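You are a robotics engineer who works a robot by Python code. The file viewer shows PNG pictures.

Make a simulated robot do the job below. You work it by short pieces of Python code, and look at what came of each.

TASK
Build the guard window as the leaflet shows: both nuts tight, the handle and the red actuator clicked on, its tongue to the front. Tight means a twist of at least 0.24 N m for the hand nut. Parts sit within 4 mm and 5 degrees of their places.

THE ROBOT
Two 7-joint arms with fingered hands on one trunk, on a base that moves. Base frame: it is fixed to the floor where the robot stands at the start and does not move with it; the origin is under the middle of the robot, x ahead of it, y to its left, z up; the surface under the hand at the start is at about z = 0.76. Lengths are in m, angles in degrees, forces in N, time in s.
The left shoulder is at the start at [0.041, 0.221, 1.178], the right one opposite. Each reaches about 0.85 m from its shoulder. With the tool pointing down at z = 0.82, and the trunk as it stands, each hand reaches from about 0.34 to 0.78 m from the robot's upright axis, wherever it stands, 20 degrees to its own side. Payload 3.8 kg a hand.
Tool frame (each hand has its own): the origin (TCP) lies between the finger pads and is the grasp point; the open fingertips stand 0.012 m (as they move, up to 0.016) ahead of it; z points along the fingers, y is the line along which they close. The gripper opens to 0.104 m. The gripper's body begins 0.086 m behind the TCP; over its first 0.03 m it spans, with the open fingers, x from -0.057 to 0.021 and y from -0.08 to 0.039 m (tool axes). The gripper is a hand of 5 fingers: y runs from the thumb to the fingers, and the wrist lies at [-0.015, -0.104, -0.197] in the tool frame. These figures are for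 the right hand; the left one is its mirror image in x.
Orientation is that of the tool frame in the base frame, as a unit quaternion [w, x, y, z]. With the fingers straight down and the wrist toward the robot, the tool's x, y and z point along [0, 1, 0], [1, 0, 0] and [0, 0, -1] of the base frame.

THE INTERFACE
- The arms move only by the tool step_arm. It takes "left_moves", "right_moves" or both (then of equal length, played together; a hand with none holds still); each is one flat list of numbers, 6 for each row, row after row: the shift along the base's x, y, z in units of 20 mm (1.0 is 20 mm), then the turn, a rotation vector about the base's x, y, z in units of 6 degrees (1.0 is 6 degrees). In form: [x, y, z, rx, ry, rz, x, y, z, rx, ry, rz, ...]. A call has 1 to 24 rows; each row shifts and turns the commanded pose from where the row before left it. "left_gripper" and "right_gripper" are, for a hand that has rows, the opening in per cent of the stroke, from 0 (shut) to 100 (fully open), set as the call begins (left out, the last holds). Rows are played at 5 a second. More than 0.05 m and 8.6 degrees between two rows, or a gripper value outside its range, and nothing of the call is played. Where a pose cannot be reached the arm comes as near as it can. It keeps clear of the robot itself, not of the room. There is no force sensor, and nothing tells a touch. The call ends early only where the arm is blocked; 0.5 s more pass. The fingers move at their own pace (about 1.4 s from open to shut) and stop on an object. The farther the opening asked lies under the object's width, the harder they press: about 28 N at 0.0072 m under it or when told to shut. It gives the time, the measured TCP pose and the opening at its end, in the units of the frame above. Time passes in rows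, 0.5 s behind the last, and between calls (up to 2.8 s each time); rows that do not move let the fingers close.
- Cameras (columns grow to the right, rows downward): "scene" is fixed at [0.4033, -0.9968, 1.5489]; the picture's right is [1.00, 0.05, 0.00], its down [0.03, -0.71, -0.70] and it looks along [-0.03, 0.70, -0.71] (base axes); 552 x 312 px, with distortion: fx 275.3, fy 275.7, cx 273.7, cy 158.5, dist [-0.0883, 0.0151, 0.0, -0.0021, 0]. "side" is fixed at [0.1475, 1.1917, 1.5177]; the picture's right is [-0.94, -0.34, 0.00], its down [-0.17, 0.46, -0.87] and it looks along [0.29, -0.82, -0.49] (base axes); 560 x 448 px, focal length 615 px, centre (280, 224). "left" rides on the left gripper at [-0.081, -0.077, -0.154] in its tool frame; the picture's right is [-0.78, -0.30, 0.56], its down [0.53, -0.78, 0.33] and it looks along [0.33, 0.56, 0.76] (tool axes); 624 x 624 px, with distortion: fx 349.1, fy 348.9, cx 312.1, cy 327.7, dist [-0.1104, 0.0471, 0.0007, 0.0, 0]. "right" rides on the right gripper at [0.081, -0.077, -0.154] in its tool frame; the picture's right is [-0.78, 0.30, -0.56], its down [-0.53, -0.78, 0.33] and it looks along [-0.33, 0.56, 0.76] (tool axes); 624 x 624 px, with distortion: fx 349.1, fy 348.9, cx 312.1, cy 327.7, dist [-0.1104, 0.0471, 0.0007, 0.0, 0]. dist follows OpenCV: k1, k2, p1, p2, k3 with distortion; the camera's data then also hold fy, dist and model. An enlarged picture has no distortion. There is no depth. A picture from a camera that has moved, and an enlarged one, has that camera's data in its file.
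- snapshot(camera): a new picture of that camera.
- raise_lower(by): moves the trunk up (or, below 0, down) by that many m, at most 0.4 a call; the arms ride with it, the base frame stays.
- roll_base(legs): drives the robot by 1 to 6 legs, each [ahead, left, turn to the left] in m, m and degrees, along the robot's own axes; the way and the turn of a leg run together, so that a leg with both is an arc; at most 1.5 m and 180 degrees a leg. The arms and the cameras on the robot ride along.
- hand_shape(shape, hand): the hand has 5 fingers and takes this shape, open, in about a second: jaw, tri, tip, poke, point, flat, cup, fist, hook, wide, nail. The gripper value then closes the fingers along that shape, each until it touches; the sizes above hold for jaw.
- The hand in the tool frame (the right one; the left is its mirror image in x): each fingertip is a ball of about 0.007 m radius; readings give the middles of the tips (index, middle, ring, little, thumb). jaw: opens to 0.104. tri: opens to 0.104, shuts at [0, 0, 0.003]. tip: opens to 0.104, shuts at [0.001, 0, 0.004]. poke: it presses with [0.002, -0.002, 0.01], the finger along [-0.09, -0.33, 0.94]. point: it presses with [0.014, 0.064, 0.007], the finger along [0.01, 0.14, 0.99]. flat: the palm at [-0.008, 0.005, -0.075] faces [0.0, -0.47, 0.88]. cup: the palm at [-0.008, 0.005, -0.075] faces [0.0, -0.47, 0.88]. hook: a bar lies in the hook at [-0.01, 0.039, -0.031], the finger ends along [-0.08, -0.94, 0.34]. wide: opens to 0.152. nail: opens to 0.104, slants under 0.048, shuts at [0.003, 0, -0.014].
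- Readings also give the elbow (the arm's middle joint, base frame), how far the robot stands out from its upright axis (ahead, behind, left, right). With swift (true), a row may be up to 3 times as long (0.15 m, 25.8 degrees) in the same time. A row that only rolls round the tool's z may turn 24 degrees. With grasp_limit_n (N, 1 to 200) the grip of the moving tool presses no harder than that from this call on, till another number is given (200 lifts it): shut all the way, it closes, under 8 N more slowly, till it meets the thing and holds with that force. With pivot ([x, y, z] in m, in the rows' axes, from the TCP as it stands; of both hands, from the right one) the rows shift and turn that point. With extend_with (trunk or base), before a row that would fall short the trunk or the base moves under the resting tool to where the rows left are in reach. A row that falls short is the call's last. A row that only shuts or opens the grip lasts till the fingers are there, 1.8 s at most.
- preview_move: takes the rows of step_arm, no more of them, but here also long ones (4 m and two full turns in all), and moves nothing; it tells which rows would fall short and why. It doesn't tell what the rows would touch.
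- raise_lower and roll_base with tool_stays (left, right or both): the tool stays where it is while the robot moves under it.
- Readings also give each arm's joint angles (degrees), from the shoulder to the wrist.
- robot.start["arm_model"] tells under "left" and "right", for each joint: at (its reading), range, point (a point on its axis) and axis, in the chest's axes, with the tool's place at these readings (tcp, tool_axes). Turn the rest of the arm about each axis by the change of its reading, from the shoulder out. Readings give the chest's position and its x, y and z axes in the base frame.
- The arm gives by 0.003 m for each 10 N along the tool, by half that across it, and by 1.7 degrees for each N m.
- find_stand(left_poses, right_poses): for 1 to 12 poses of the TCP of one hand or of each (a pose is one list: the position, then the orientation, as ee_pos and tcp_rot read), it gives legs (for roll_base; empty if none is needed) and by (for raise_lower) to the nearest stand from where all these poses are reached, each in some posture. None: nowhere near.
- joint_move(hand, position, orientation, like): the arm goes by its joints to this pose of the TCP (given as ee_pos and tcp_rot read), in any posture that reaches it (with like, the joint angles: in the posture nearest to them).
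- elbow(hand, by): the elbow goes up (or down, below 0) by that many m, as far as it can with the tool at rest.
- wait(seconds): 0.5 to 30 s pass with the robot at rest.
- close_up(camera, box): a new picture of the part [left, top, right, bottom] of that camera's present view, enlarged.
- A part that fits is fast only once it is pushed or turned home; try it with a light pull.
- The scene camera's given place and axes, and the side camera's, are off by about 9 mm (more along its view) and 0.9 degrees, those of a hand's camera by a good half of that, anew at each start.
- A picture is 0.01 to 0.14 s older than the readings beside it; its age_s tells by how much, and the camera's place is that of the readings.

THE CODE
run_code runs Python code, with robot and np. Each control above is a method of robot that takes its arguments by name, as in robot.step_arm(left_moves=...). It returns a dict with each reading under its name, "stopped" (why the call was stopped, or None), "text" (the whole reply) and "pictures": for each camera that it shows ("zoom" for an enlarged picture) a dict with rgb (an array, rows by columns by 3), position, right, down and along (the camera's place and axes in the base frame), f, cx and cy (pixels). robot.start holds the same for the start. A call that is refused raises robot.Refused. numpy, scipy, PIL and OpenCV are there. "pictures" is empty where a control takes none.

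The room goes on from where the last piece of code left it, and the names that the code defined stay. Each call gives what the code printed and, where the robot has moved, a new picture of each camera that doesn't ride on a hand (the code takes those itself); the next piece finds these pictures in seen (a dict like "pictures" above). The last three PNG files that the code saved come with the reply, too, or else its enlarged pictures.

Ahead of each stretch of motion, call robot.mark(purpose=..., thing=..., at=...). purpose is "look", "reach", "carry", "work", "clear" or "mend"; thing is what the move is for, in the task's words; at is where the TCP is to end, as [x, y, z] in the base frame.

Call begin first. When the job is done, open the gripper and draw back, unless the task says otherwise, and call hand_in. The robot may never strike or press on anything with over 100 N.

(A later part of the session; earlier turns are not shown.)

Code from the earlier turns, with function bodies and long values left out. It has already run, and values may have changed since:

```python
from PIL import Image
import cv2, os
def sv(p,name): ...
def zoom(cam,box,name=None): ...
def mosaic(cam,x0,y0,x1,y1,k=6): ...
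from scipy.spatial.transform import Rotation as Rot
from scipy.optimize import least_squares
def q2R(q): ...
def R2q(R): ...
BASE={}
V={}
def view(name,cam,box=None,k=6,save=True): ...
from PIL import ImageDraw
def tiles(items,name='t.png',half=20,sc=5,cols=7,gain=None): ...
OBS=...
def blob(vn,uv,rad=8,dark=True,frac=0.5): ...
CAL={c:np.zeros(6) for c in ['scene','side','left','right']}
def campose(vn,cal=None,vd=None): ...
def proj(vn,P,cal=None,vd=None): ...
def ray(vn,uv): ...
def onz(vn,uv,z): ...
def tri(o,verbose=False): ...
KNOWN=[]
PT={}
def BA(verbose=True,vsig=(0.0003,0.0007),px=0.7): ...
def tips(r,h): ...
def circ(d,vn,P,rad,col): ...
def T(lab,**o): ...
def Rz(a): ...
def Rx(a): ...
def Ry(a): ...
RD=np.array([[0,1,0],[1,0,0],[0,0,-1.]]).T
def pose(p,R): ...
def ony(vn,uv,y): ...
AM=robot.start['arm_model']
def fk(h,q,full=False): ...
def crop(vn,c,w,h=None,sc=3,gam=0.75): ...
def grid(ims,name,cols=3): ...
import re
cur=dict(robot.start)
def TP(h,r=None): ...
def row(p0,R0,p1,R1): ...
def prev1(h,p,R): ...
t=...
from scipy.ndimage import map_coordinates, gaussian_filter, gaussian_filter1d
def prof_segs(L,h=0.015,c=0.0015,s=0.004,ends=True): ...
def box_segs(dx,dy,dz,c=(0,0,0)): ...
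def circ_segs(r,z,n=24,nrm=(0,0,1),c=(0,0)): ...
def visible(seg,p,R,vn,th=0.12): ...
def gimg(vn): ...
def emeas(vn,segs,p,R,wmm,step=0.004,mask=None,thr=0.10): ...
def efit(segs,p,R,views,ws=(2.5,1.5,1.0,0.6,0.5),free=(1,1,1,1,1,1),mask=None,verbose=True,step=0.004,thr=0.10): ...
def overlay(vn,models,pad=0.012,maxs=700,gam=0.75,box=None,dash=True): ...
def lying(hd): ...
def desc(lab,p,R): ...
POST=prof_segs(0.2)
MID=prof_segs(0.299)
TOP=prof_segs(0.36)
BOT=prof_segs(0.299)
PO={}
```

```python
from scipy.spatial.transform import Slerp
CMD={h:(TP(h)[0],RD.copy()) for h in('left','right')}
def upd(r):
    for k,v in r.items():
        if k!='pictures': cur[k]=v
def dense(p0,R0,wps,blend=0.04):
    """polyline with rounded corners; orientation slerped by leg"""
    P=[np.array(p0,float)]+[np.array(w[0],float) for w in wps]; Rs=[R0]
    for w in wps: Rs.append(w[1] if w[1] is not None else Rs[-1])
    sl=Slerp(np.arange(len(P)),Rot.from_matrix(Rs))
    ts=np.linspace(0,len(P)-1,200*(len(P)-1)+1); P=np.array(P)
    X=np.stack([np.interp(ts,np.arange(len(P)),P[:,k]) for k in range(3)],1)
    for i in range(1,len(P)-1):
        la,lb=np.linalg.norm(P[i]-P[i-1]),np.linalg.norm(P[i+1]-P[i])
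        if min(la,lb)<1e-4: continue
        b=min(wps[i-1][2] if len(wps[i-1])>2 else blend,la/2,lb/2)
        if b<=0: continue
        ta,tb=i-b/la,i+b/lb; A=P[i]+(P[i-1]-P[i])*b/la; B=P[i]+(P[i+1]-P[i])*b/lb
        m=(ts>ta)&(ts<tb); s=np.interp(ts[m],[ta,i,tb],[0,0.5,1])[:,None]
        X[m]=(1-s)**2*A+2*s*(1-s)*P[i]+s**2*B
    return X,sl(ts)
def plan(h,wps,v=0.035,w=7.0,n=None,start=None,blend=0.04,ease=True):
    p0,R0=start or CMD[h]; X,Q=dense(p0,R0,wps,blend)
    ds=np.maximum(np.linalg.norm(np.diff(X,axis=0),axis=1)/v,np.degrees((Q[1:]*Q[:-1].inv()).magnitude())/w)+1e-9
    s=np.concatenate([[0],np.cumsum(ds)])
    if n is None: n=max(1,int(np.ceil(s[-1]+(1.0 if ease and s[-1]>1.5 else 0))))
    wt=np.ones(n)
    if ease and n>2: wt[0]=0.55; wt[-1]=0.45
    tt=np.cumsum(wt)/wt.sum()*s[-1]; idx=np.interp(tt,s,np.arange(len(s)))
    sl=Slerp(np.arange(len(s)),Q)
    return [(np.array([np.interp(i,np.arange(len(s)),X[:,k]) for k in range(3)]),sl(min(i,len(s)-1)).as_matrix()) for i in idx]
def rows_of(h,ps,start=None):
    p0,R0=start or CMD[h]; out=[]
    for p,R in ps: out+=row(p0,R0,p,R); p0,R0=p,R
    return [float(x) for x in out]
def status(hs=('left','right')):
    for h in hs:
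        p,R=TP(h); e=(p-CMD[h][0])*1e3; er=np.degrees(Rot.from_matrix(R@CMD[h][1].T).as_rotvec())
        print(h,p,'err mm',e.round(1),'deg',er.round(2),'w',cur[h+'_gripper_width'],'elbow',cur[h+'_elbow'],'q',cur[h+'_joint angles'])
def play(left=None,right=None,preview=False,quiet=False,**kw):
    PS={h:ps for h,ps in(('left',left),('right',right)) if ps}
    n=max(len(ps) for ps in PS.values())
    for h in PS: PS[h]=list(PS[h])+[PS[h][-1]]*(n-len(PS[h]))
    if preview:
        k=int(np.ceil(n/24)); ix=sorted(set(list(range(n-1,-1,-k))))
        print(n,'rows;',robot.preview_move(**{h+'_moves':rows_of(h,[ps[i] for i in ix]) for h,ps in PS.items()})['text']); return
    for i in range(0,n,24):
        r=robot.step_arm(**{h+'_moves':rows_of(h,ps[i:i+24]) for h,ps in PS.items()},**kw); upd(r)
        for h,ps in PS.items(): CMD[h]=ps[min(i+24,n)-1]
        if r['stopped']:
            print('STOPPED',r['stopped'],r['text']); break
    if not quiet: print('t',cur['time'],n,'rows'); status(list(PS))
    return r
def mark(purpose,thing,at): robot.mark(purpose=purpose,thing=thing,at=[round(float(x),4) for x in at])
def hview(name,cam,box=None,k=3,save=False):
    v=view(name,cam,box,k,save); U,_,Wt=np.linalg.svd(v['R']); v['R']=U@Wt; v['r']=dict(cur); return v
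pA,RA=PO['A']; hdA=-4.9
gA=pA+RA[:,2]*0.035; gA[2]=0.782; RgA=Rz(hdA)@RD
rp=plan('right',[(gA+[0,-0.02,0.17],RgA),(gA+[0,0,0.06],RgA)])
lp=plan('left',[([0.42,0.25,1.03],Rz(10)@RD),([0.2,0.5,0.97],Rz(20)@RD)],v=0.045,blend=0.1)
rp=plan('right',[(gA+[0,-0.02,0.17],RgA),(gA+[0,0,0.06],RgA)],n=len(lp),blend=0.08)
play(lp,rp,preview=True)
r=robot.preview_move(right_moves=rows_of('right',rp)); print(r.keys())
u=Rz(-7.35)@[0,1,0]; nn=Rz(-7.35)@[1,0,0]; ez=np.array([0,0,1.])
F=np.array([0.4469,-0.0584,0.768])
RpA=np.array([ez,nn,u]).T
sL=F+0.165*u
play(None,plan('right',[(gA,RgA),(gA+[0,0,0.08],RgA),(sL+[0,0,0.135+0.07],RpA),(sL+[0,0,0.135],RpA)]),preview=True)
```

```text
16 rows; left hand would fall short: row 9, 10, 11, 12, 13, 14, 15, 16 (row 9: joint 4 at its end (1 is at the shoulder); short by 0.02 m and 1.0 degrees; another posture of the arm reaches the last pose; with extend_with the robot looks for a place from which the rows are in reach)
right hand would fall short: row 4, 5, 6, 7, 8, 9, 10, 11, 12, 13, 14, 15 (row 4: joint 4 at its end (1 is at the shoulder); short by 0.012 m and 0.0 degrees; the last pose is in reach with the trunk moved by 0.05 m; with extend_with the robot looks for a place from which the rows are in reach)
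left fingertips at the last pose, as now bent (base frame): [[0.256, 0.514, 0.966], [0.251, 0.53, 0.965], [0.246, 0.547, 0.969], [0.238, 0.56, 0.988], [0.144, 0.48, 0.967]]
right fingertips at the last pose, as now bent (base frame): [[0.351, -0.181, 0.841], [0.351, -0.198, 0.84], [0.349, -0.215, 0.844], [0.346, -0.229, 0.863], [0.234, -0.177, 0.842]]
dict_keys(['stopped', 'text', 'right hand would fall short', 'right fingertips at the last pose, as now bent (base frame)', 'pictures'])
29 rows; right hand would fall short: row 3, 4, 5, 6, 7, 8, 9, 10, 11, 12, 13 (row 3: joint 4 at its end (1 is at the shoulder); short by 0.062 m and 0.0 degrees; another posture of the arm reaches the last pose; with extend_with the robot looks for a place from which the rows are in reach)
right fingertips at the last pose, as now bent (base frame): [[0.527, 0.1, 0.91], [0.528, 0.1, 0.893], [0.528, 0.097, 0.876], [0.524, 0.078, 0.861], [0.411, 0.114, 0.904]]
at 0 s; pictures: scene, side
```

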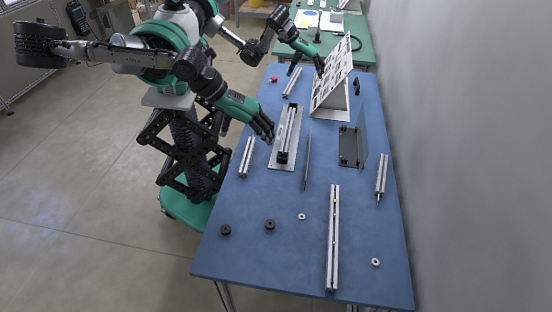

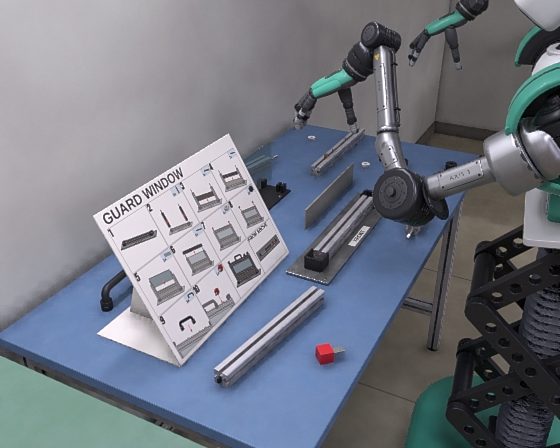

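```python
RpA=np.array([ez,-u,nn]).T
gA=pA+RA[:,2]*0.025; gA[2]=0.782
w1=[(gA+[0.02,0.01,0.14],RgA),(gA+[0,0,0.05],RgA)]
play(plan('left',w1,blend=0.08),preview=True)
play(plan('left',w1+[(gA,RgA,0)]),preview=True)
w2=[(gA+[0.0,0,0.09],RgA),(sL+[0,0,0.125+0.08],RpA),(sL+[0,0,0.125],RpA)]
play(plan('left',w1+[(gA,RgA,0)]+w2),preview=True)
def chestpose(r=None):
    r=r or cur; return np.array(r['chest position']),np.array(r['chest axes']).T
def ik(h,p,R,q0,chest=None,iters=30,wq=None):
    c,C=chest or chestpose(); pl=C.T@(p-c); Rl=C.T@R; q=np.array(q0,float); rng=np.array(AM[h]['range'])
    for it in range(iters):
        P,RR,pts,axs=fk(h,q,True)
        e=np.concatenate([pl-P,0.2*Rot.from_matrix(Rl@RR.T).as_rotvec()])
        if np.linalg.norm(e)<2e-5: break
        J=np.concatenate([np.cross(axs,P-pts).T,0.2*axs.T]); act=np.ones(7)
        for k in range(3):
            Ja=J*act; dq=np.degrees(Ja.T@np.linalg.solve(Ja@Ja.T+1e-5*np.eye(6),e))
            bad=((q<=rng[:,0]+1e-6)&(dq<0))|((q>=rng[:,1]-1e-6)&(dq>0))
            if not bad.any(): break
            act[bad]=0
        dq*=min(1,15/max(1e-9,np.abs(dq).max())); q=np.clip(q+dq,rng[:,0],rng[:,1])
    P,RR,pts,axs=fk(h,q,True)
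    return q,np.linalg.norm(e),pts@C.T+c
def simik(h,ps,q0=None,chest=None,every=2):
    q=np.array(q0 if q0 is not None else cur[h+'_joint angles'],float)
    for i,(p,R) in enumerate(ps):
        q,e,pts=ik(h,p,R,q,chest)
        if every and (i%every==0 or i==len(ps)-1): print(i,p.round(3),q.round(0),'err %.1f'%(e*1e3),'elbow',pts[3].round(3),'wrist',pts[5].round(3))
    return q
simik('left',plan('left',w1+[(gA,RgA,0)]+w2))
```

```text
11 rows; every row is in reach
left fingertips at the last pose, as now bent (base frame): [[0.347, -0.202, 0.828], [0.35, -0.185, 0.827], [0.352, -0.168, 0.831], [0.35, -0.153, 0.85], [0.231, -0.186, 0.829]]
13 rows; every row is in reach
left fingertips at the last pose, as now bent (base frame): [[0.347, -0.201, 0.778], [0.35, -0.185, 0.777], [0.352, -0.168, 0.781], [0.35, -0.152, 0.8], [0.231, -0.185, 0.779]]
35 rows; every row is in reach
left fingertips at the last pose, as now bent (base frame): [[0.463, 0.047, 0.886], [0.464, 0.046, 0.903], [0.46, 0.045, 0.92], [0.442, 0.051, 0.935], [0.477, 0.163, 0.892]]
0 [ 0.482 -0.049  1.03 ] [  58.   -0.  -46.  105.   12. -115.   50.] err 0.0 elbow [0.284 0.2   1.015] wrist [ 0.378 -0.033  1.227]
2 [ 0.434 -0.086  0.999] [  60.    1.  -58.  109.   17. -115.   63.] err 0.0 elbow [0.286 0.204 1.016] wrist [ 0.33  -0.068  1.197]
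4 [ 0.385 -0.123  0.969] [  60.   -1.  -67.  110.   18. -115.   72.] err 0.0 elbow [0.283 0.189 1.015] wrist [ 0.282 -0.103  1.166]
6 [ 0.337 -0.16   0.939] [  59.   -6.  -76.  109.   16. -115.   80.] err 0.0 elbow [0.273 0.163 1.007] wrist [ 0.234 -0.138  1.136]
8 [ 0.303 -0.184  0.887] [  54.   -8.  -84.  105.   11. -111.   85.] err 0.0 elbow [0.255 0.15  0.989] wrist [ 0.2   -0.161  1.084]
10 [ 0.291 -0.19   0.82 ] [  50.   -7.  -91.  100.    7. -104.   89.] err 0.0 elbow [0.239 0.156 0.971] wrist [ 0.188 -0.167  1.018]
12 [ 0.29  -0.191  0.812] [  50.   -7.  -91.   99.    7. -103.   89.] err 0.0 elbow [0.237 0.156 0.969] wrist [ 0.188 -0.167  1.009]
14 [ 0.298 -0.179  0.87 ] [  54.   -7.  -87.  106.   10. -110.   85.] err 0.0 elbow [0.253 0.157 0.986] wrist [ 0.19  -0.157  1.064]
16 [ 0.314 -0.151  0.886] [  60.   -3.  -91.  111.    8. -111.   78.] err 0.0 elbow [0.275 0.176 1.006] wrist [ 0.181 -0.135  1.064]
18 [ 0.334 -0.118  0.897] [  67.    3.  -97.  118.    5. -110.   72.] err 0.0 elbow [0.294 0.205 1.029] wrist [ 0.178 -0.102  1.056]
20 [ 0.354 -0.084  0.908] [  73.    9. -103.  124.    1. -107.   66.] err 0.0 elbow [0.308 0.239 1.057] wrist [ 0.178 -0.063  1.044]
22 [ 0.374 -0.051  0.92 ] [  80.   16. -110.  130.   -5. -102.   61.] err 0.0 elbow [0.316 0.277 1.09 ] wrist [ 0.183 -0.019  1.031]
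24 [ 0.394 -0.018  0.931] [  88.   24. -119.  135.  -13.  -94.   57.] err 0.0 elbow [0.314 0.317 1.125] wrist [0.193 0.03  1.018]
26 [0.414 0.015 0.942] [  97.   32. -130.  138.  -24.  -85.   54.] err 0.0 elbow [0.3   0.358 1.16 ] wrist [0.21  0.082 1.005]
28 [0.434 0.049 0.954] [ 106.   41. -141.  138.  -38.  -74.   52.] err 0.0 elbow [0.275 0.398 1.192] wrist [0.233 0.137 0.996]
30 [0.454 0.081 0.964] [ 110.   53. -147.  135.  -57.  -58.   51.] err 0.0 elbow [0.229 0.446 1.197] wrist [0.262 0.193 0.988]
32 [0.468 0.105 0.942] [ 106.   59. -147.  127.  -75.  -50.   57.] err 0.0 elbow [0.209 0.463 1.181] wrist [0.285 0.234 0.957]
34 [0.468 0.105 0.893] [  97.   53. -146.  120.  -78.  -57.   60.] err 0.0 elbow [0.232 0.444 1.156] wrist [0.286 0.234 0.908]
at 0 s; pictures: scene, side
```

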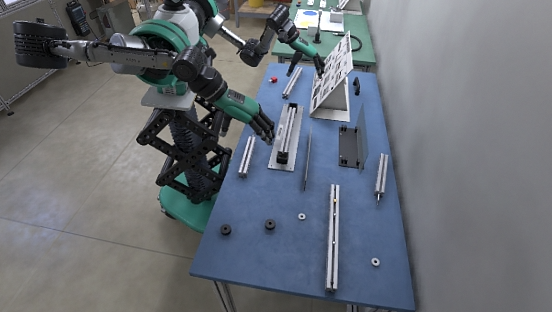

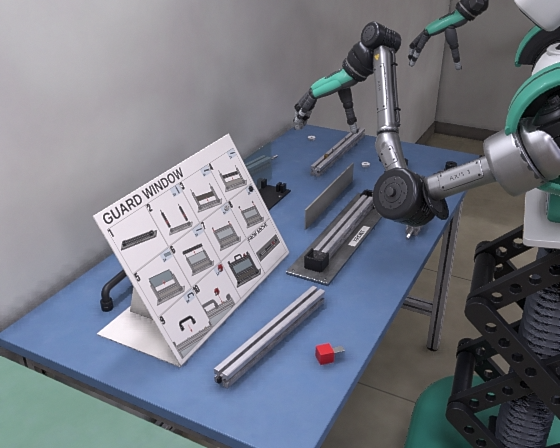

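```python
mark('reach','first post',gA)
r=play(plan('left',w1,blend=0.08),left_gripper=52)
print(r['text'])
hview('L1','left',[0,0,624,624],k=2,save=True)
```

```text
t 2.7 11 rows
left [ 0.2902 -0.1912  0.8314] err mm [-0.2 -0.6 -0.6] deg [ 0.07 -0.25 -0.04] w 0.0532 elbow [0.2653, 0.1478, 1.0004] q [58.5, -8.0, -94.8, 101.0, 16.0, -104.1, 95.8]
time: 2.7
left_ee_pos: [0.2902, -0.1912, 0.8314]
left_tcp_rot: [0.001, 0.737, 0.676, 0.002]
left_gripper_width: 0.0532
left_shape: jaw
left_fingertips: [[-0.0062, 0.0345, 0.0041], [0.0109, 0.0335, 0.0033], [0.0269, 0.0345, 0.0003], [0.0421, 0.0372, -0.0122], [0.0003, -0.0358, 0.0037]]
left_joint angles: [58.5, -8.0, -94.8, 101.0, 16.0, -104.1, 95.8]
left_elbow: [0.2653, 0.1478, 1.0004]
right_ee_pos: [0.3264, -0.4445, 1.0851]
right_tcp_rot: [0.0, 0.707, 0.707, 0.0]
right_gripper_width: 0.1036
right_shape: jaw
right_fingertips: [[0.0054, 0.0581, 0.0029], [-0.0107, 0.059, 0.0039], [-0.0281, 0.0583, 0.0], [-0.0429, 0.0567, -0.0188], [-0.0008, -0.0592, 0.002]]
right_joint angles: [58.9, 136.6, -49.7, 129.6, 117.4, -45.6, 0.9]
right_elbow: [-0.1029, -0.4391, 1.312]
left joints allow a turn about the tool's z of: [180.0, -20.0]
trunk travel left (down, up): [-0.254, 0.203]
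robot x, y, heading: [-0.0002, 0.0018, -0.0]
stands out: [0.404, 0.316, 0.3, 0.508]
chest position: [0.0012, 0.0004, 1.1819]
chest axes: [[0.9941, 0.0, -0.1086], [0.0, 1.0, 0.0001], [0.1086, -0.0001, 0.9941]]
at 3 s; pictures: scene, side, L1.png
```

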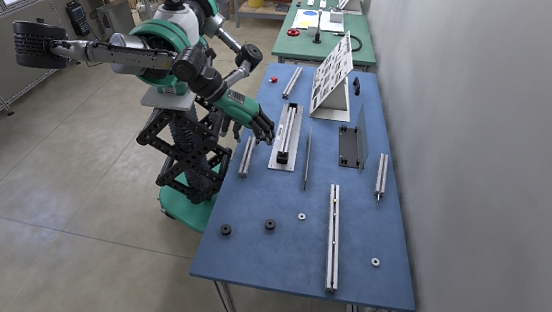

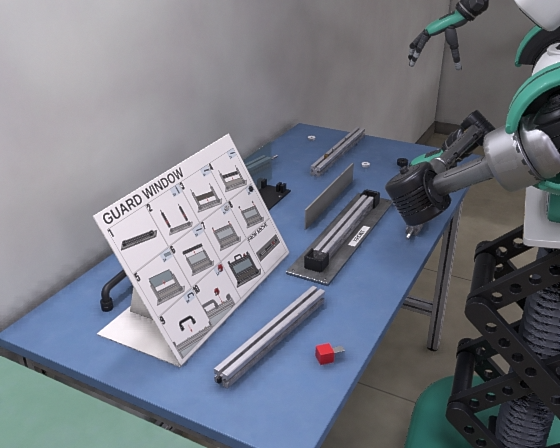

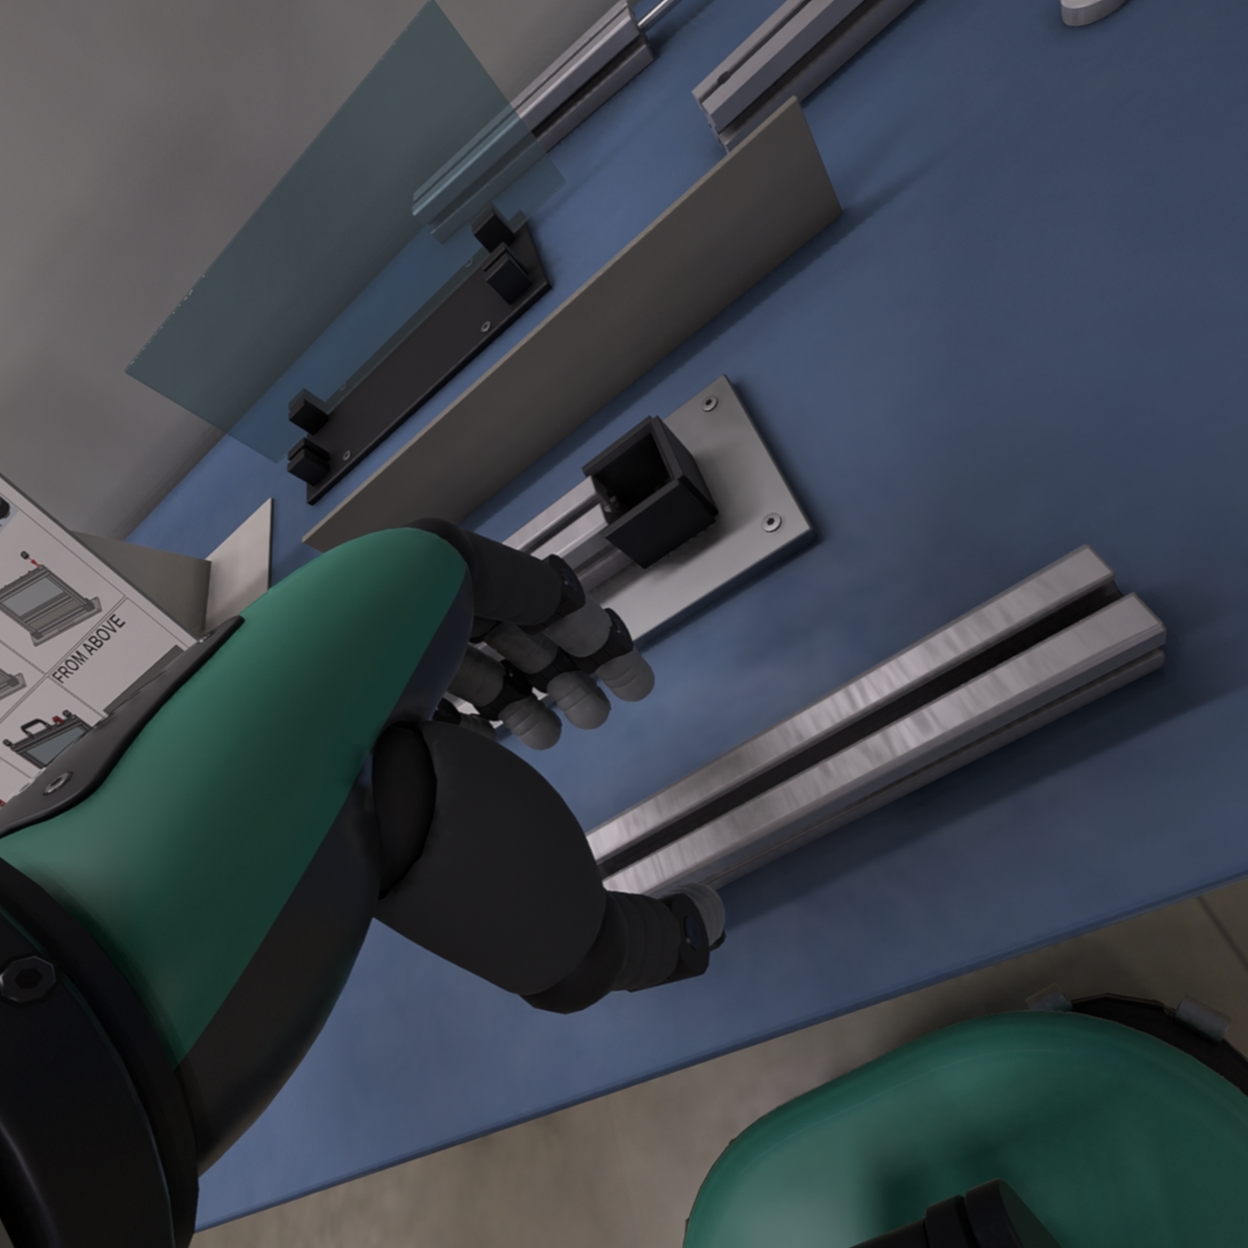

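```python
hview('L1','left',[-30,-30,654,654],k=4)
RAD={'b':0.0016,'r':0.0016,'s':0.0045,'n':0.004}
def addobs(vn,names,show='t.png',search=0.004,add=True):
    items=[];new={}
    H,W=V[vn]['rgb'].shape[:2]
    for p in names:
        uv=proj(vn,PT[p]); cp,cR=campose(vn); depth=(PT[p]-cp)@cR[:,2]; ppm=V[vn]['f']/depth
        if depth<0.03 or not(15<uv[0]<W-15 and 15<uv[1]<H-15): print(p,'out'); continue
        if p[0] in RAD:
            rad=RAD[p[0]]*ppm
            g=V[vn]['rgb'].astype(np.float32).mean(2); s=int(search*ppm+rad*4)+2
            x0,y0=max(0,int(uv[0])-s),max(0,int(uv[1])-s); t=g[y0:y0+2*s+1,x0:x0+2*s+1]
            dog=gaussian_filter(t,rad*0.6)-gaussian_filter(t,rad*1.3)
            yy,xx=np.mgrid[:t.shape[0],:t.shape[1]]; dog[np.hypot(xx+x0-uv[0],yy+y0-uv[1])>search*ppm]=1e3
            j=np.unravel_index(dog.argmin(),dog.shape); u0=(x0+j[1],y0+j[0])
            try: uv2,rr=blob(vn,u0,rad*1.6)
            except Exception as e: print(p,'fail'); continue
            print(p,'d mm',((np.array(uv2)-uv)/ppm*1e3).round(1),'r',round(rr/ppm*1e3,1),end=' | ')
            new[p]=uv2; items.append((p,vn,uv2))
        else: items.append((p,vn,uv))
    if items and show: tiles(items,show,half=25,sc=4)
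    print()
    if add:
        for p,uv in new.items(): OBS[p][vn]=uv
    return new
addobs('L1',['b3','b4','r1','r3','k1','k2','lf1'],add=False)
```

```text
b3 d mm [-0.7 -1.1] r 1.5 | b4 d mm [-0.8 -1. ] r 1.4 | r1 d mm [ 3.2 -1.9] r 4.1 | r3 d mm [ 3.3 -2. ] r 3.9 |
at 3 s; pictures: t.png
```

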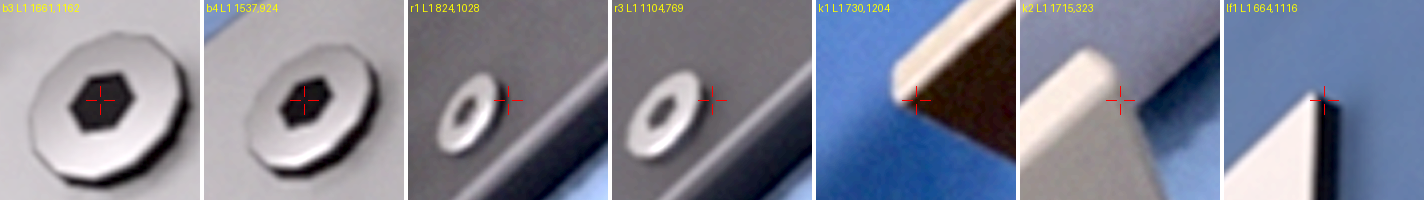

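```python
addobs('L1',['b3','b4'],show=None)
OBS['r1']['L1']=blob('L1',(813.5,1031),5)[0]; OBS['r3']['L1']=blob('L1',(1091.5,772),5)[0]
OBS['k1']['L1']=(725,1200); OBS['k2']['L1']=(1710,313.5); OBS['lf1']['L1']=(661.5,1114)
print(OBS['r1']['L1'],OBS['r3']['L1'])
KN0=list(KNOWN)
KNOWN[:]=[(a,b,c,0.0015) for a,b,c,d in KN0]
BA()
def dist(a,b): return round(np.linalg.norm(PT[a]-PT[b])*1e3,1)
print(dist('b1','b3'),dist('b2','b4'),dist('b1','b2'),dist('b3','b4'),dist('r1','r3'),dist('r1','r2'))
for vn,uv,P,s in KNOWN: print(vn,((proj(vn,P)-uv)*np.linalg.norm(P-V[vn]['pos'])/V[vn]['f']*1e3).round(1),end=' ')
print()
for k,m,vs in [('B',POST,['C0','L0','R0']),('A',POST,['C0','L1','R0']),('mid',MID,['C0','S0','L0']),('top',TOP,['C0','S0','R0']),('bot',BOT,['C0','S0','R0','L0'])]:
    PO[k]=efit(m,*PO[k],vs); desc(k,*PO[k])
```

```text
b3 d mm [-0.7 -1.1] r 1.5 | b4 d mm [-0.8 -1. ] r 1.4 | 
(np.float64(812.3275862068965), np.float64(1029.8668103448276)) (np.float64(1090.5546875), np.float64(771.9735243055555))
cost 29.515284914970103 178 87
scene [ 11.  -15.1  18.5] [-0.26  0.72 -0.23] sd [2.  1.4 1.7] [0.08 0.12 0.09]
side [-6.8  4.3  4.5] [ 0.02 -0.34 -0.2 ] sd [2.5 1.9 3.1] [0.07 0.09 0.08]
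left [-6.7 -1.2  0.4] [-0.18 -0.33 -0.43] sd [0.6 0.7 0.7] [0.11 0.08 0.07]
right [ 1.4 -1.1  0.7] [0.15 0.36 0.14] sd [0.9 0.8 0.9] [0.11 0.12 0.09]
L0 [-0.16 -0.22 -0.12] [ 0.022 -0.011 -0.022]
L1 [0.1  0.2  0.12] [-0.025  0.005  0.014]
R0 [ 0.01 -0.01  0.01] [0.003 0.007 0.003]
b1 [0.4352 0.1477 0.7708] [0.8 0.9 0.9] {'C0': [0.4, 0.3], 'S0': [-0.2, 0.1], 'L0': [0.2, 0.3]}
b2 [0.5106 0.1379 0.7708] [0.9 1.  0.9] {'C0': [0.3, 0.1], 'S0': [0.1, 0.1]}
b3 [ 0.3827 -0.2556  0.7707] [0.6 0.6 0.9] {'C0': [-0.2, -0.0], 'R0': [0.2, -0.0], 'L1': [-0.1, 0.1]}
b4 [ 0.458  -0.2654  0.7707] [0.7 0.6 0.9] {'C0': [-0.4, -0.3], 'R0': [-0.1, 0.1], 'L1': [-0.1, -0.3]}
r1 [ 0.6782 -0.0484  0.7681] [0.9 0.8 0.9] {'C0': [0.1, 0.2], 'R0': [-0.0, 0.2], 'L0': [-0.0, 0.0], 'L1': [-0.2, 0.0]}
r2 [ 0.7614 -0.0593  0.7681] [1.  0.9 0.9] {'C0': [0.1, -0.0], 'R0': [-0.0, 0.1], 'L0': [-0.0, -0.0]}
r3 [ 0.6601 -0.1874  0.7681] [0.8 0.7 0.9] {'C0': [-0.3, 0.2], 'R0': [0.0, -0.1], 'L0': [-0.1, -0.4], 'S0': [0.2, 0.3], 'L1': [-0.1, 0.0]}
r4 [ 0.7431 -0.1983  0.7681] [1.  0.8 0.9] {'R0': [-0.3, 0.1], 'L0': [0.0, -0.2]}
s1 [ 0.4946 -0.4754  0.7675] [0.8 0.7 1. ] {'C0': [-0.0, -0.0], 'R0': [0.1, 0.1], 'S0': [-0.1, 0.3]}
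s2 [ 0.7103 -0.6245  0.7675] [1.2 1.  1. ] {'C0': [0.2, -0.1], 'S0': [0.2, -0.1]}
n1 [ 0.3918 -0.5131  0.7786] [0.7 0.8 0.9] {'C0': [-0.1, -0.0], 'R0': [0.0, -0.0]}
n2 [ 0.2533 -0.5391  0.7786] [0.7 0.8 0.9] {'C0': [0.2, 0.0], 'R0': [-0.1, 0.3], 'S0': [-0.2, -0.1]}
k1 [ 0.5444 -0.0509  0.816 ] [0.7 0.7 0.8] {'C0': [0.0, -0.0], 'L0': [0.1, 0.1], 'S0': [-0.2, -0.2], 'L1': [0.0, 0.0]}
k2 [ 0.5067 -0.362   0.816 ] [0.7 0.6 0.8] {'C0': [0.2, -0.3], 'R0': [0.2, -0.7], 'S0': [0.2, -0.5], 'L1': [0.4, 0.3]}
lf1 [0.7333 0.0443 0.7634] [1. 1. 1.] {'C0': [-0.6, 0.2], 'R0': [0.1, -0.2], 'L0': [-0.2, -0.2], 'L1': [0.2, 0.0]}
406.7 406.7 76.0 75.9 140.2 83.9
C0 [ 0.7 -0.8] C0 [-0.  -1.3] C0 [-0.6  1.5] S0t [ 0.8 -1.3] S0t [-0.3  0.7] S0t [-0.7  0.1] L0 [-1.   0.1] L0 [-0. -0.] L0 [-0.9 -0.6] L0 [-1.5 -1.5] R0 [-1.   0.5] R0 [-1.7  0. ] R0 [-1.8  1.3] R0 [ 1.5 -0.5] 
{'C0': (430, 0.16), 'L0': (418, 0.33), 'R0': (431, 0.26)}
B [ 0.8025 -0.283   0.7747] axis [0.3105 0.9506 0.0025] heading -18.09 x [ 0.9506 -0.3105  0.0029]
{'C0': (429, 0.1), 'L1': (336, 0.13), 'R0': (32, 0.24)}
A [ 0.2883 -0.2157  0.7774] axis [ 0.086   0.9963 -0.0006] heading -4.93 x [ 0.9962 -0.086  -0.0157]
{'C0': (604, 0.18), 'S0': (613, 0.14), 'L0': (218, 0.52)}
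mid [0.472  0.3576 0.7773] axis [0.2792 0.9602 0.0035] heading -16.21 x [ 0.9602 -0.2792 -0.0122]
{'C0': (389, 0.17), 'S0': (715, 0.1), 'R0': (673, 0.36)}
top [ 0.5911 -0.5331  0.7747] axis [0.1285 0.9917 0.0028] heading -7.39 x [ 0.9917 -0.1285  0.0019]
{'C0': (319, 0.31), 'S0': (536, 0.23), 'R0': (72, 0.2), 'L0': (211, 0.24)}
bot [ 0.4467 -0.059   0.7842] axis [0.128  0.9918 0.003 ] heading -7.36 x [ 0.9918 -0.128   0.0056]
at 3 s; pictures: none, as the robot has not moved
```

```python
pA,RA=PO['A']
gA=pA+RA[:,2]*0.025+[0.0007,0,0]; gA[2]=0.7803
play(plan('left',[(gA,RgA)],v=0.02))
r=play([CMD['left']],left_gripper=0)
print(cur['left_fingertips'])
hview('L2','left',[200,150,640,560],k=3)
p,R=efit(POST,*PO['A'],['L2'],free=(1,1,0,0,0,1)); desc('A',p,R)
overlay('L2',[(POST,p,R)],maxs=1100).save('t.png')
```

```text
t 4.0 4 rows
left [ 0.2912 -0.1917  0.7786] err mm [ 0.  -0.9 -1.7] deg [-0.01 -0.16 -0.04] w 0.0532 elbow [0.224, 0.1594, 0.9542] q [45.9, -6.4, -92.5, 95.5, 2.7, -98.9, 89.2]
t 5.7 1 rows
left [ 0.2913 -0.1917  0.779 ] err mm [ 0.1 -0.9 -1.3] deg [-0.09 -0.24 -0.04] w 0.024 elbow [0.2254, 0.1567, 0.9573] q [45.9, -6.4, -92.6, 95.6, 2.7, -98.9, 89.2]
[[-0.0055, 0.0206, 0.004], [0.011, 0.0175, 0.0052], [0.027, 0.019, 0.0009], [0.0433, 0.0177, -0.0121], [-0.0002, -0.0235, 0.0039]]
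{'L2': (157, 0.21)}
A [ 0.2877 -0.2145  0.7774] axis [ 0.1035  0.9946 -0.0006] heading -5.94 x [ 0.9945 -0.1035 -0.0157]
at 6 s; pictures: scene, side, t.png
```

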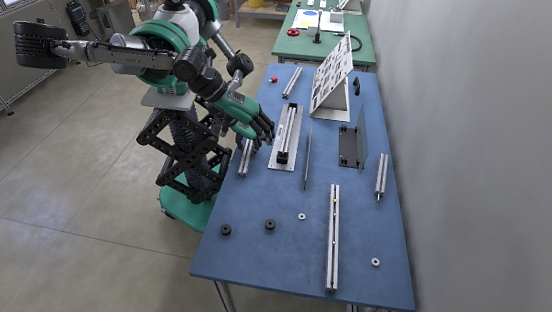

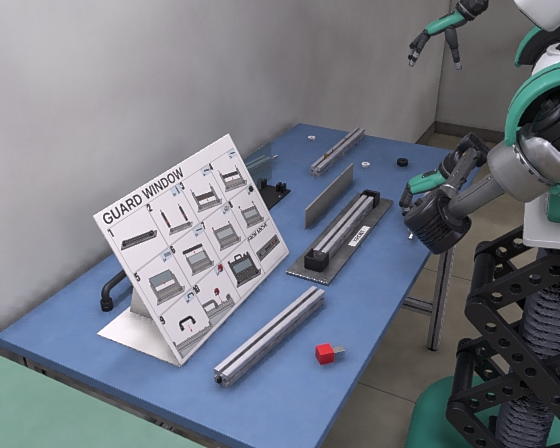

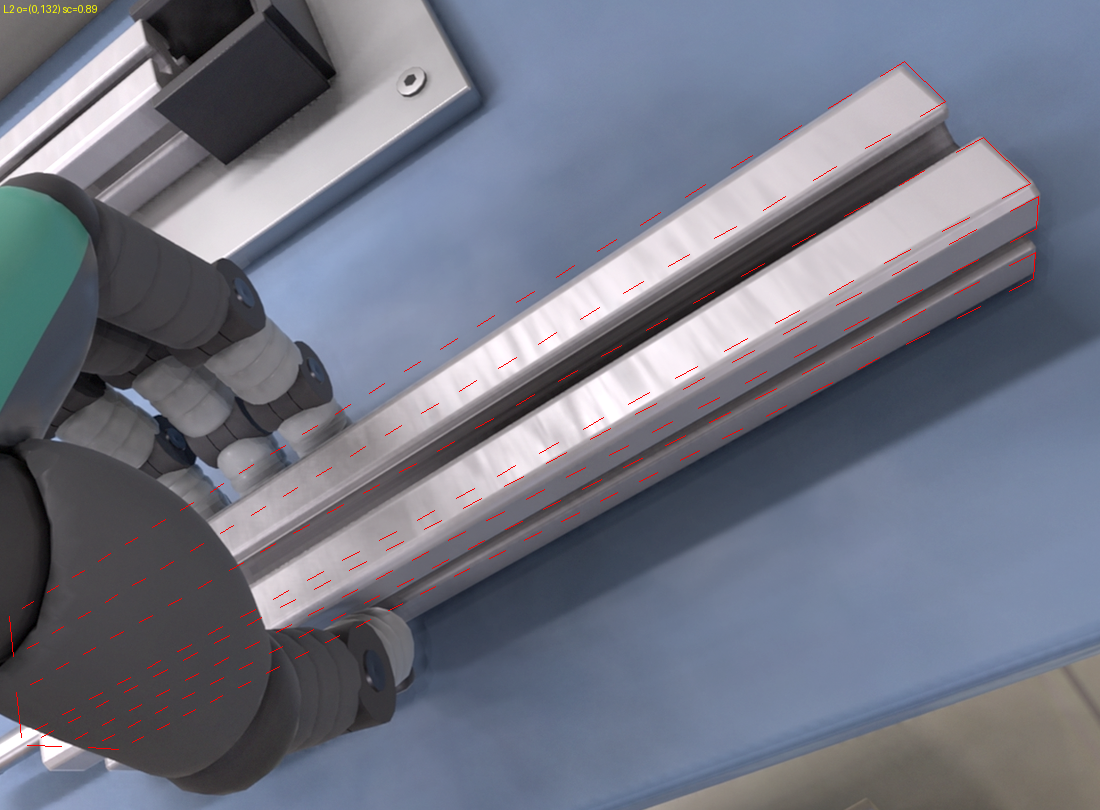

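```python
def escore(segs,p,R,views,mask=None,w=0.35):
    return sum(sum(m[5] for m in emeas(vn,segs,p,R,w,mask=mask,thr=0.15)) for vn in views)
def mfit(segs,p,R,views,starts,mask=None,free=(1,1,1,1,1,1),ws=(2.0,1.2,0.7,0.5),step=0.006):
    best=None
    for d in starts:
        d=np.array(d,float)
        try: pp,RR=efit(segs,np.array(p)+d[:3]*1e-3,Rot.from_rotvec(np.radians(d[3:])).as_matrix()@R,views,ws=ws,free=free,mask=mask,verbose=False,step=step)
        except Exception as e: continue
        s=escore(segs,pp,RR,views,mask)
        if best is None or s>best[0]: best=(s,pp,RR)
    print('score',best[0]); return efit(segs,best[1],best[2],views,ws=(0.6,0.5),free=free,mask=mask)
def maskA(vn,Pl,Pw): return V[vn]['cam']=='left' and Pl[2]>0.03
p,R=mfit(POST,*PO['A'],['L2'],[(dx,0,0,0,0,a) for dx in(-3,0) for a in (0,2,4)],mask=maskA,free=(1,1,1,0,0,1)); desc('A',p,R)
overlay('L2',[(POST,p,R)],maxs=900).save('t.png')
def inhand(h,p,R,r=None):
    tp,tR=TP(h,r); return tR.T@(p-tp),tR.T@R
def world(h,ih,T=None):
    tp,tR=T or TP(h); return tp+tR@ih[0],tR@ih[1]
def tcp_for(ih,p,R):
    tR=R@ih[1].T; return p-tR@ih[0],tR
ihA=inhand('left',p,R); print(ihA)
RF=np.array([nn,u,ez]).T
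def snap(Rw,Rref):
    """nearest of the square-symmetric copies of Rref"""
    return min([Rref@Rz(90*k) for k in range(4)],key=lambda X:Rot.from_matrix(X@Rw.T).magnitude())
RAup=snap(RpA@ihA[1],RF)
tp,tR=tcp_for(ihA,sL+[0,0,0.1+0.03+0.02],RAup); print(tp,tR)
ps=plan('left',[(gA+[0.005,0.005,0.11],RgA),(tp+[0,0,0.05],tR),(tp,tR)],blend=0.05)
for P_ in ps[::2]:
    pw,Rw=world('left',ihA,P_); print(P_[0].round(3),'bottom',(pw-0.1*Rw[:,2]).round(3),'tip',(pw+0.15*Rw[:,2]).round(3))
play(ps,preview=True)
```

```text
score 269.0
{'L2': (265, 0.1)}
A [ 0.2857 -0.2149  0.775 ] axis [ 0.0667  0.9978 -0.0006] heading -3.83 x [ 0.9976 -0.0667 -0.0157]
(array([-0.0236, -0.0036,  0.004 ]), array([[ 0.0195,  0.0004,  0.9998],
       [ 0.9996, -0.0199, -0.0195],
       [ 0.0199,  0.9998, -0.0008]]))
[0.4635 0.1018 0.9416] [[-0.0021 -0.1477  0.989 ]
 [-0.0194 -0.9888 -0.1477]
 [ 0.9998 -0.0195 -0.0008]]
[ 0.292 -0.19   0.799] bottom [ 0.28  -0.313  0.795] tip [ 0.296 -0.063  0.795]
[ 0.297 -0.183  0.868] bottom [ 0.285 -0.306  0.864] tip [ 0.302 -0.057  0.864]
[ 0.312 -0.159  0.898] bottom [ 0.287 -0.279  0.88 ] tip [ 0.329 -0.034  0.907]
[ 0.33  -0.128  0.91 ] bottom [ 0.293 -0.241  0.874] tip [ 0.362 -0.009  0.939]
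[ 0.348 -0.096  0.922] bottom [ 0.303 -0.197  0.866] tip [0.392 0.013 0.97 ]
[ 0.367 -0.064  0.933] bottom [ 0.319 -0.149  0.859] tip [0.416 0.032 1.001]
[ 0.386 -0.031  0.945] bottom [ 0.339 -0.1    0.853] tip [0.436 0.048 1.03 ]
[0.405 0.001 0.956] bottom [ 0.364 -0.049  0.851] tip [0.451 0.062 1.058]
[0.424 0.034 0.968] bottom [0.394 0.002 0.852] tip [0.461 0.075 1.082]
[0.443 0.066 0.979] bottom [0.428 0.052 0.857] tip [0.466 0.089 1.101]
[0.459 0.095 0.985] bottom [0.462 0.097 0.861] tip [0.466 0.1   1.111]
[0.463 0.102 0.942] bottom [0.468 0.105 0.818] tip [0.468 0.105 1.068]
23 rows; every row is in reach
left fingertips at the last pose, as now bent (base frame): [[0.464, 0.081, 0.934], [0.465, 0.084, 0.951], [0.461, 0.082, 0.967], [0.448, 0.085, 0.983], [0.47, 0.125, 0.941]]
at 6 s; pictures: scene, side, t.png
```

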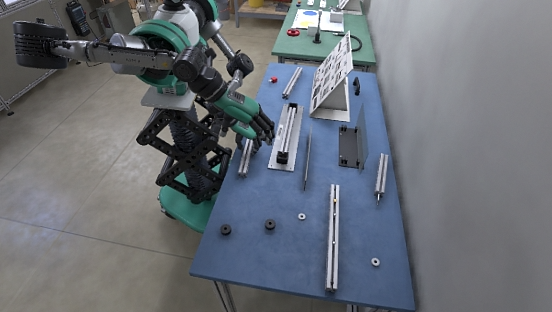

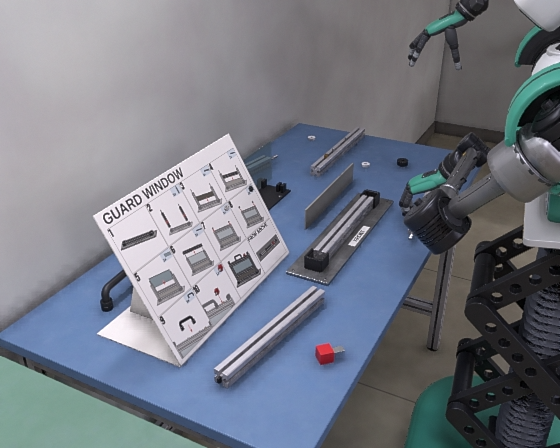

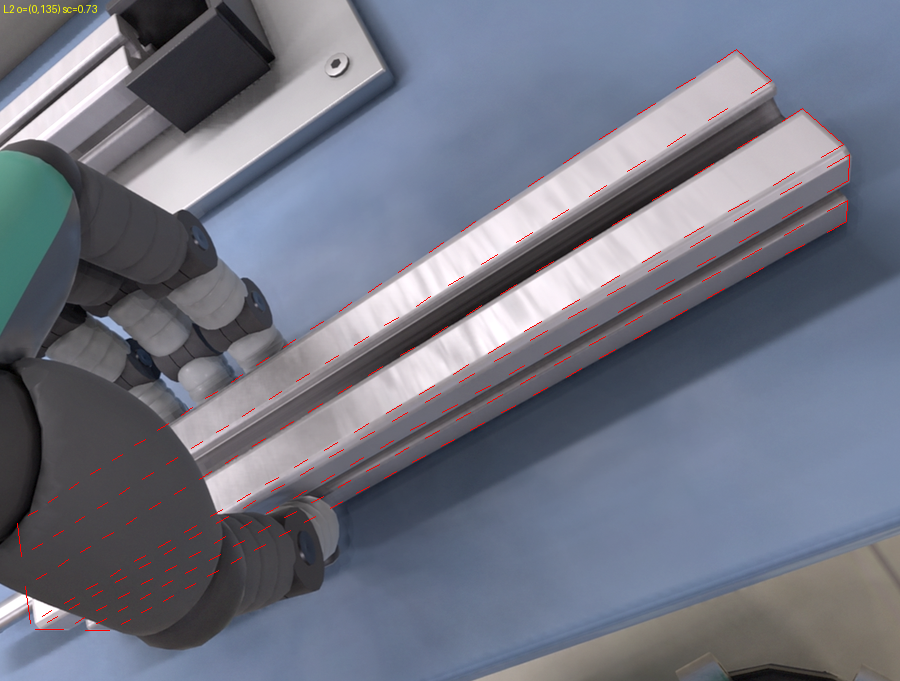

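```python
mark('carry','first post',tp-[0,0,0.05])
r=play(ps); print(cur['left_fingertips'])
def roi(cam,pts,pad=0.02):
    """box in base px round 3D points, for the present camera"""
    z=robot.close_up(camera=cam,box=[0,0,100,100])['pictures']['zoom']; b=BASE[cam]
    R=np.array([z['right'],z['down'],z['along']]).T; c=CAL[cam]; p=np.array(z['position'])+R@c[:3]; R=R@Rot.from_rotvec(c[3:]).as_matrix()
    X=(np.array(pts)-p)@R; X=X[X[:,2]>0.03]; uv=X[:,:2]/X[:,2:]*b['f']+[b['cx'],b['cy']]; pd=pad/X[:,2:]*b['f']
    H,W=b['rgb'].shape[:2]; m=25 if cam in('left','right') else 0
    lo=np.clip((uv-pd).min(0),-m,[W+m-30,H+m-30]); hi=np.clip((uv+pd).max(0),30-m,[W+m,H+m])
    return [int(lo[0]),int(lo[1]),int(hi[0])+1,int(hi[1])+1]
def look(tag,cams,pts,pad=0.02,kh=3):
    out=[]
    for c in cams:
        n={'scene':'C','side':'S','left':'L','right':'R'}[c]+tag
        hview(n,c,roi(c,pts,pad),k=6 if c in('scene','side') else kh); out.append(n)
    return out
pw,Rw=world('left',ihA)
vs=look('3',['scene','side'],[pw+[0,0,0.15],sL,PT['b1'],PT['b2']],0.03)
hview('L3','left',[-30,-30,654,654],k=3)
hview('R3','right',[-30,-30,654,654],k=2)
grid([overlay(vn,[(POST,pw,Rw)],pad=0.05) for vn in ['C3','S3']]+[Image.fromarray(V[vn]['rgb']).resize((700,700)) for vn in ['L3','R3']],'t.png',2)
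```

```text
t 10.8 23 rows
left [0.4632 0.1012 0.9376] err mm [-0.3 -0.6 -4. ] deg [-0.04  0.28  0.15] w 0.0192 elbow [0.166, 0.4842, 1.1372] q [85.0, 68.0, -124.0, 127.5, -80.8, -38.1, 53.3]
[[-0.0071, 0.0174, 0.0048], [0.0114, 0.0177, 0.0046], [0.0275, 0.0161, -0.0007], [0.0424, 0.0151, -0.0123], [-0.0013, -0.0206, 0.0027]]
at 11 s; pictures: scene, side, t.png
```

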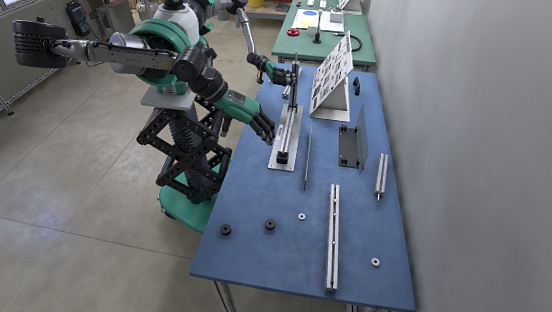

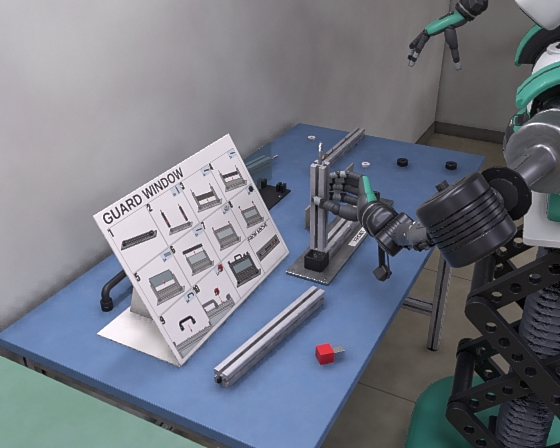

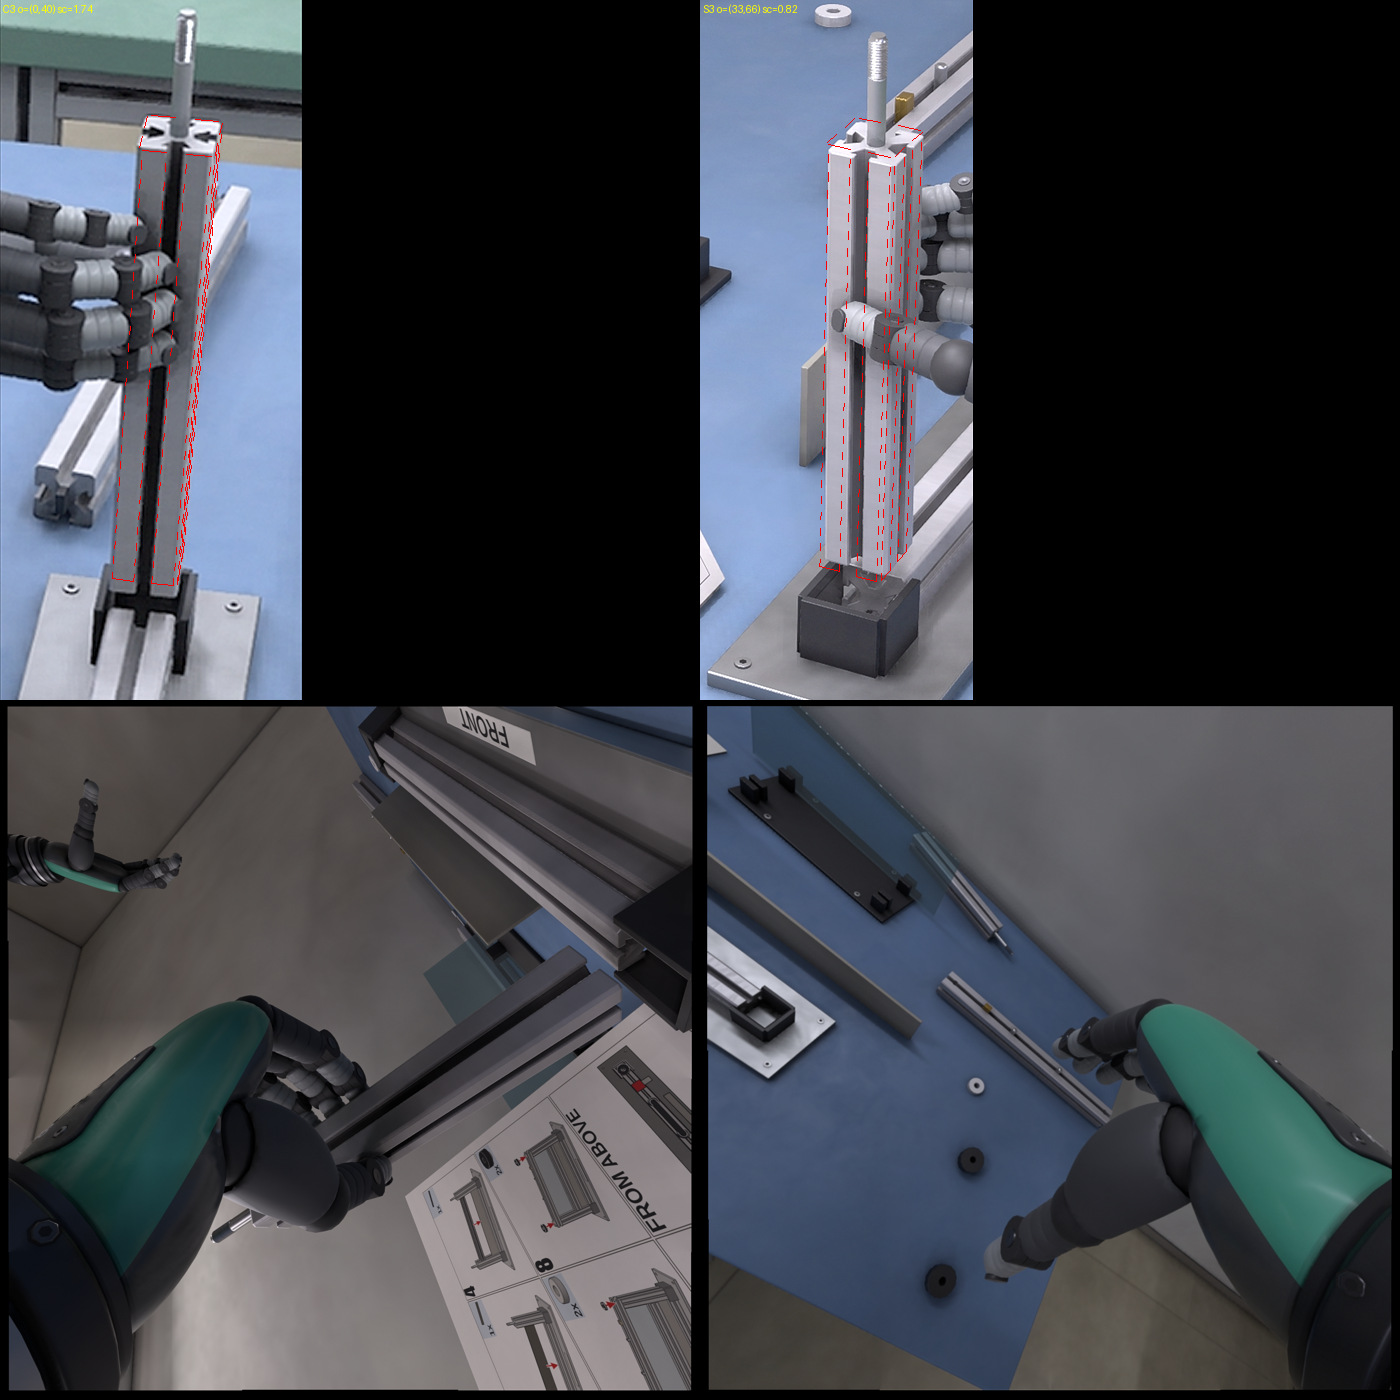

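```python
p,R=mfit(POST,pw,Rw,['C3','S3'],[(0,0,0,0,0,0),(-1,-2,0,-1.5,0,0),(-1,-3,0,-2.5,0,0),(0,-2,-1,-1,0.5,0)])
def rep(lab,p,R,pt,Rt,L=0.2):
    """errors in the frame's axes (n,u,z)"""
    e=RF.T@(p-pt)*1e3; Rs=snap(R,Rt) if L else Rt; a=np.degrees(RF.T@Rot.from_matrix(R@Rs.T).as_rotvec())
    print(lab,'centre n,u,z',e.round(2),'rot n,u,z',a.round(2),'end-',(RF.T@(p-L/2*R[:,2]-(pt-L/2*Rs[:,2]))*1e3).round(2),'end+',(RF.T@(p+L/2*R[:,2]-(pt+L/2*Rs[:,2]))*1e3).round(2))
F=(PT['b1']+PT['b2']+PT['b3']+PT['b4'])/4; F[2]=0.7685; print(F); sL=F+0.165*u; sR=F-0.165*u
rep('CS',p,R,sL+[0,0,0.1],RF)
p2,R2=mfit(POST,p,R,['L3'],[(0,0,0,0,0,0)],mask=lambda vn,Pl,Pw:Pl[2]>0.015); rep('L',p2,R2,sL+[0,0,0.1],RF)
pb,Rb=efit(BOT,*PO['bot'],['L3'],free=(1,0,1,0,0,1)); desc('bot in L3',pb,Rb); desc('bot',*PO['bot'])
SOCK=box_segs(0.04,0.04,0.028,c=(0,0,0.014))
grid([overlay(vn,[(POST,p,R)],pad=0.02,maxs=900) for vn in ['C3','S3']],'t.png',2)
overlay('L3',[(POST,p,R),(BOT,*PO['bot'])],maxs=1300).save('t2.png')
```

```text
score 724.0
{'C3': (216, 0.43), 'S3': (393, 0.14)}
[ 0.4466 -0.0589  0.7685]
CS centre n,u,z [-0.41 -3.21 44.45] rot n,u,z [-3.43 -0.48  0.4 ] end- [ 0.45 -9.19 44.63] end+ [-1.28  2.77 44.26]
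score 118.0
{'L3': (123, 0.1)}
L centre n,u,z [-18.29   4.48  45.7 ] rot n,u,z [-5.71 -7.13 -3.95] end- [-6.26 -5.87 46.96] end+ [-30.33  14.83  44.43]
{'L3': (598, 0.15)}
bot in L3 [ 0.4459 -0.059   0.7828] axis [0.121  0.9927 0.003 ] heading -6.95 x [ 0.9926 -0.121   0.0056]
bot [ 0.4467 -0.059   0.7842] axis [0.128  0.9918 0.003 ] heading -7.36 x [ 0.9918 -0.128   0.0056]
at 11 s; pictures: t.png, t2.png
```

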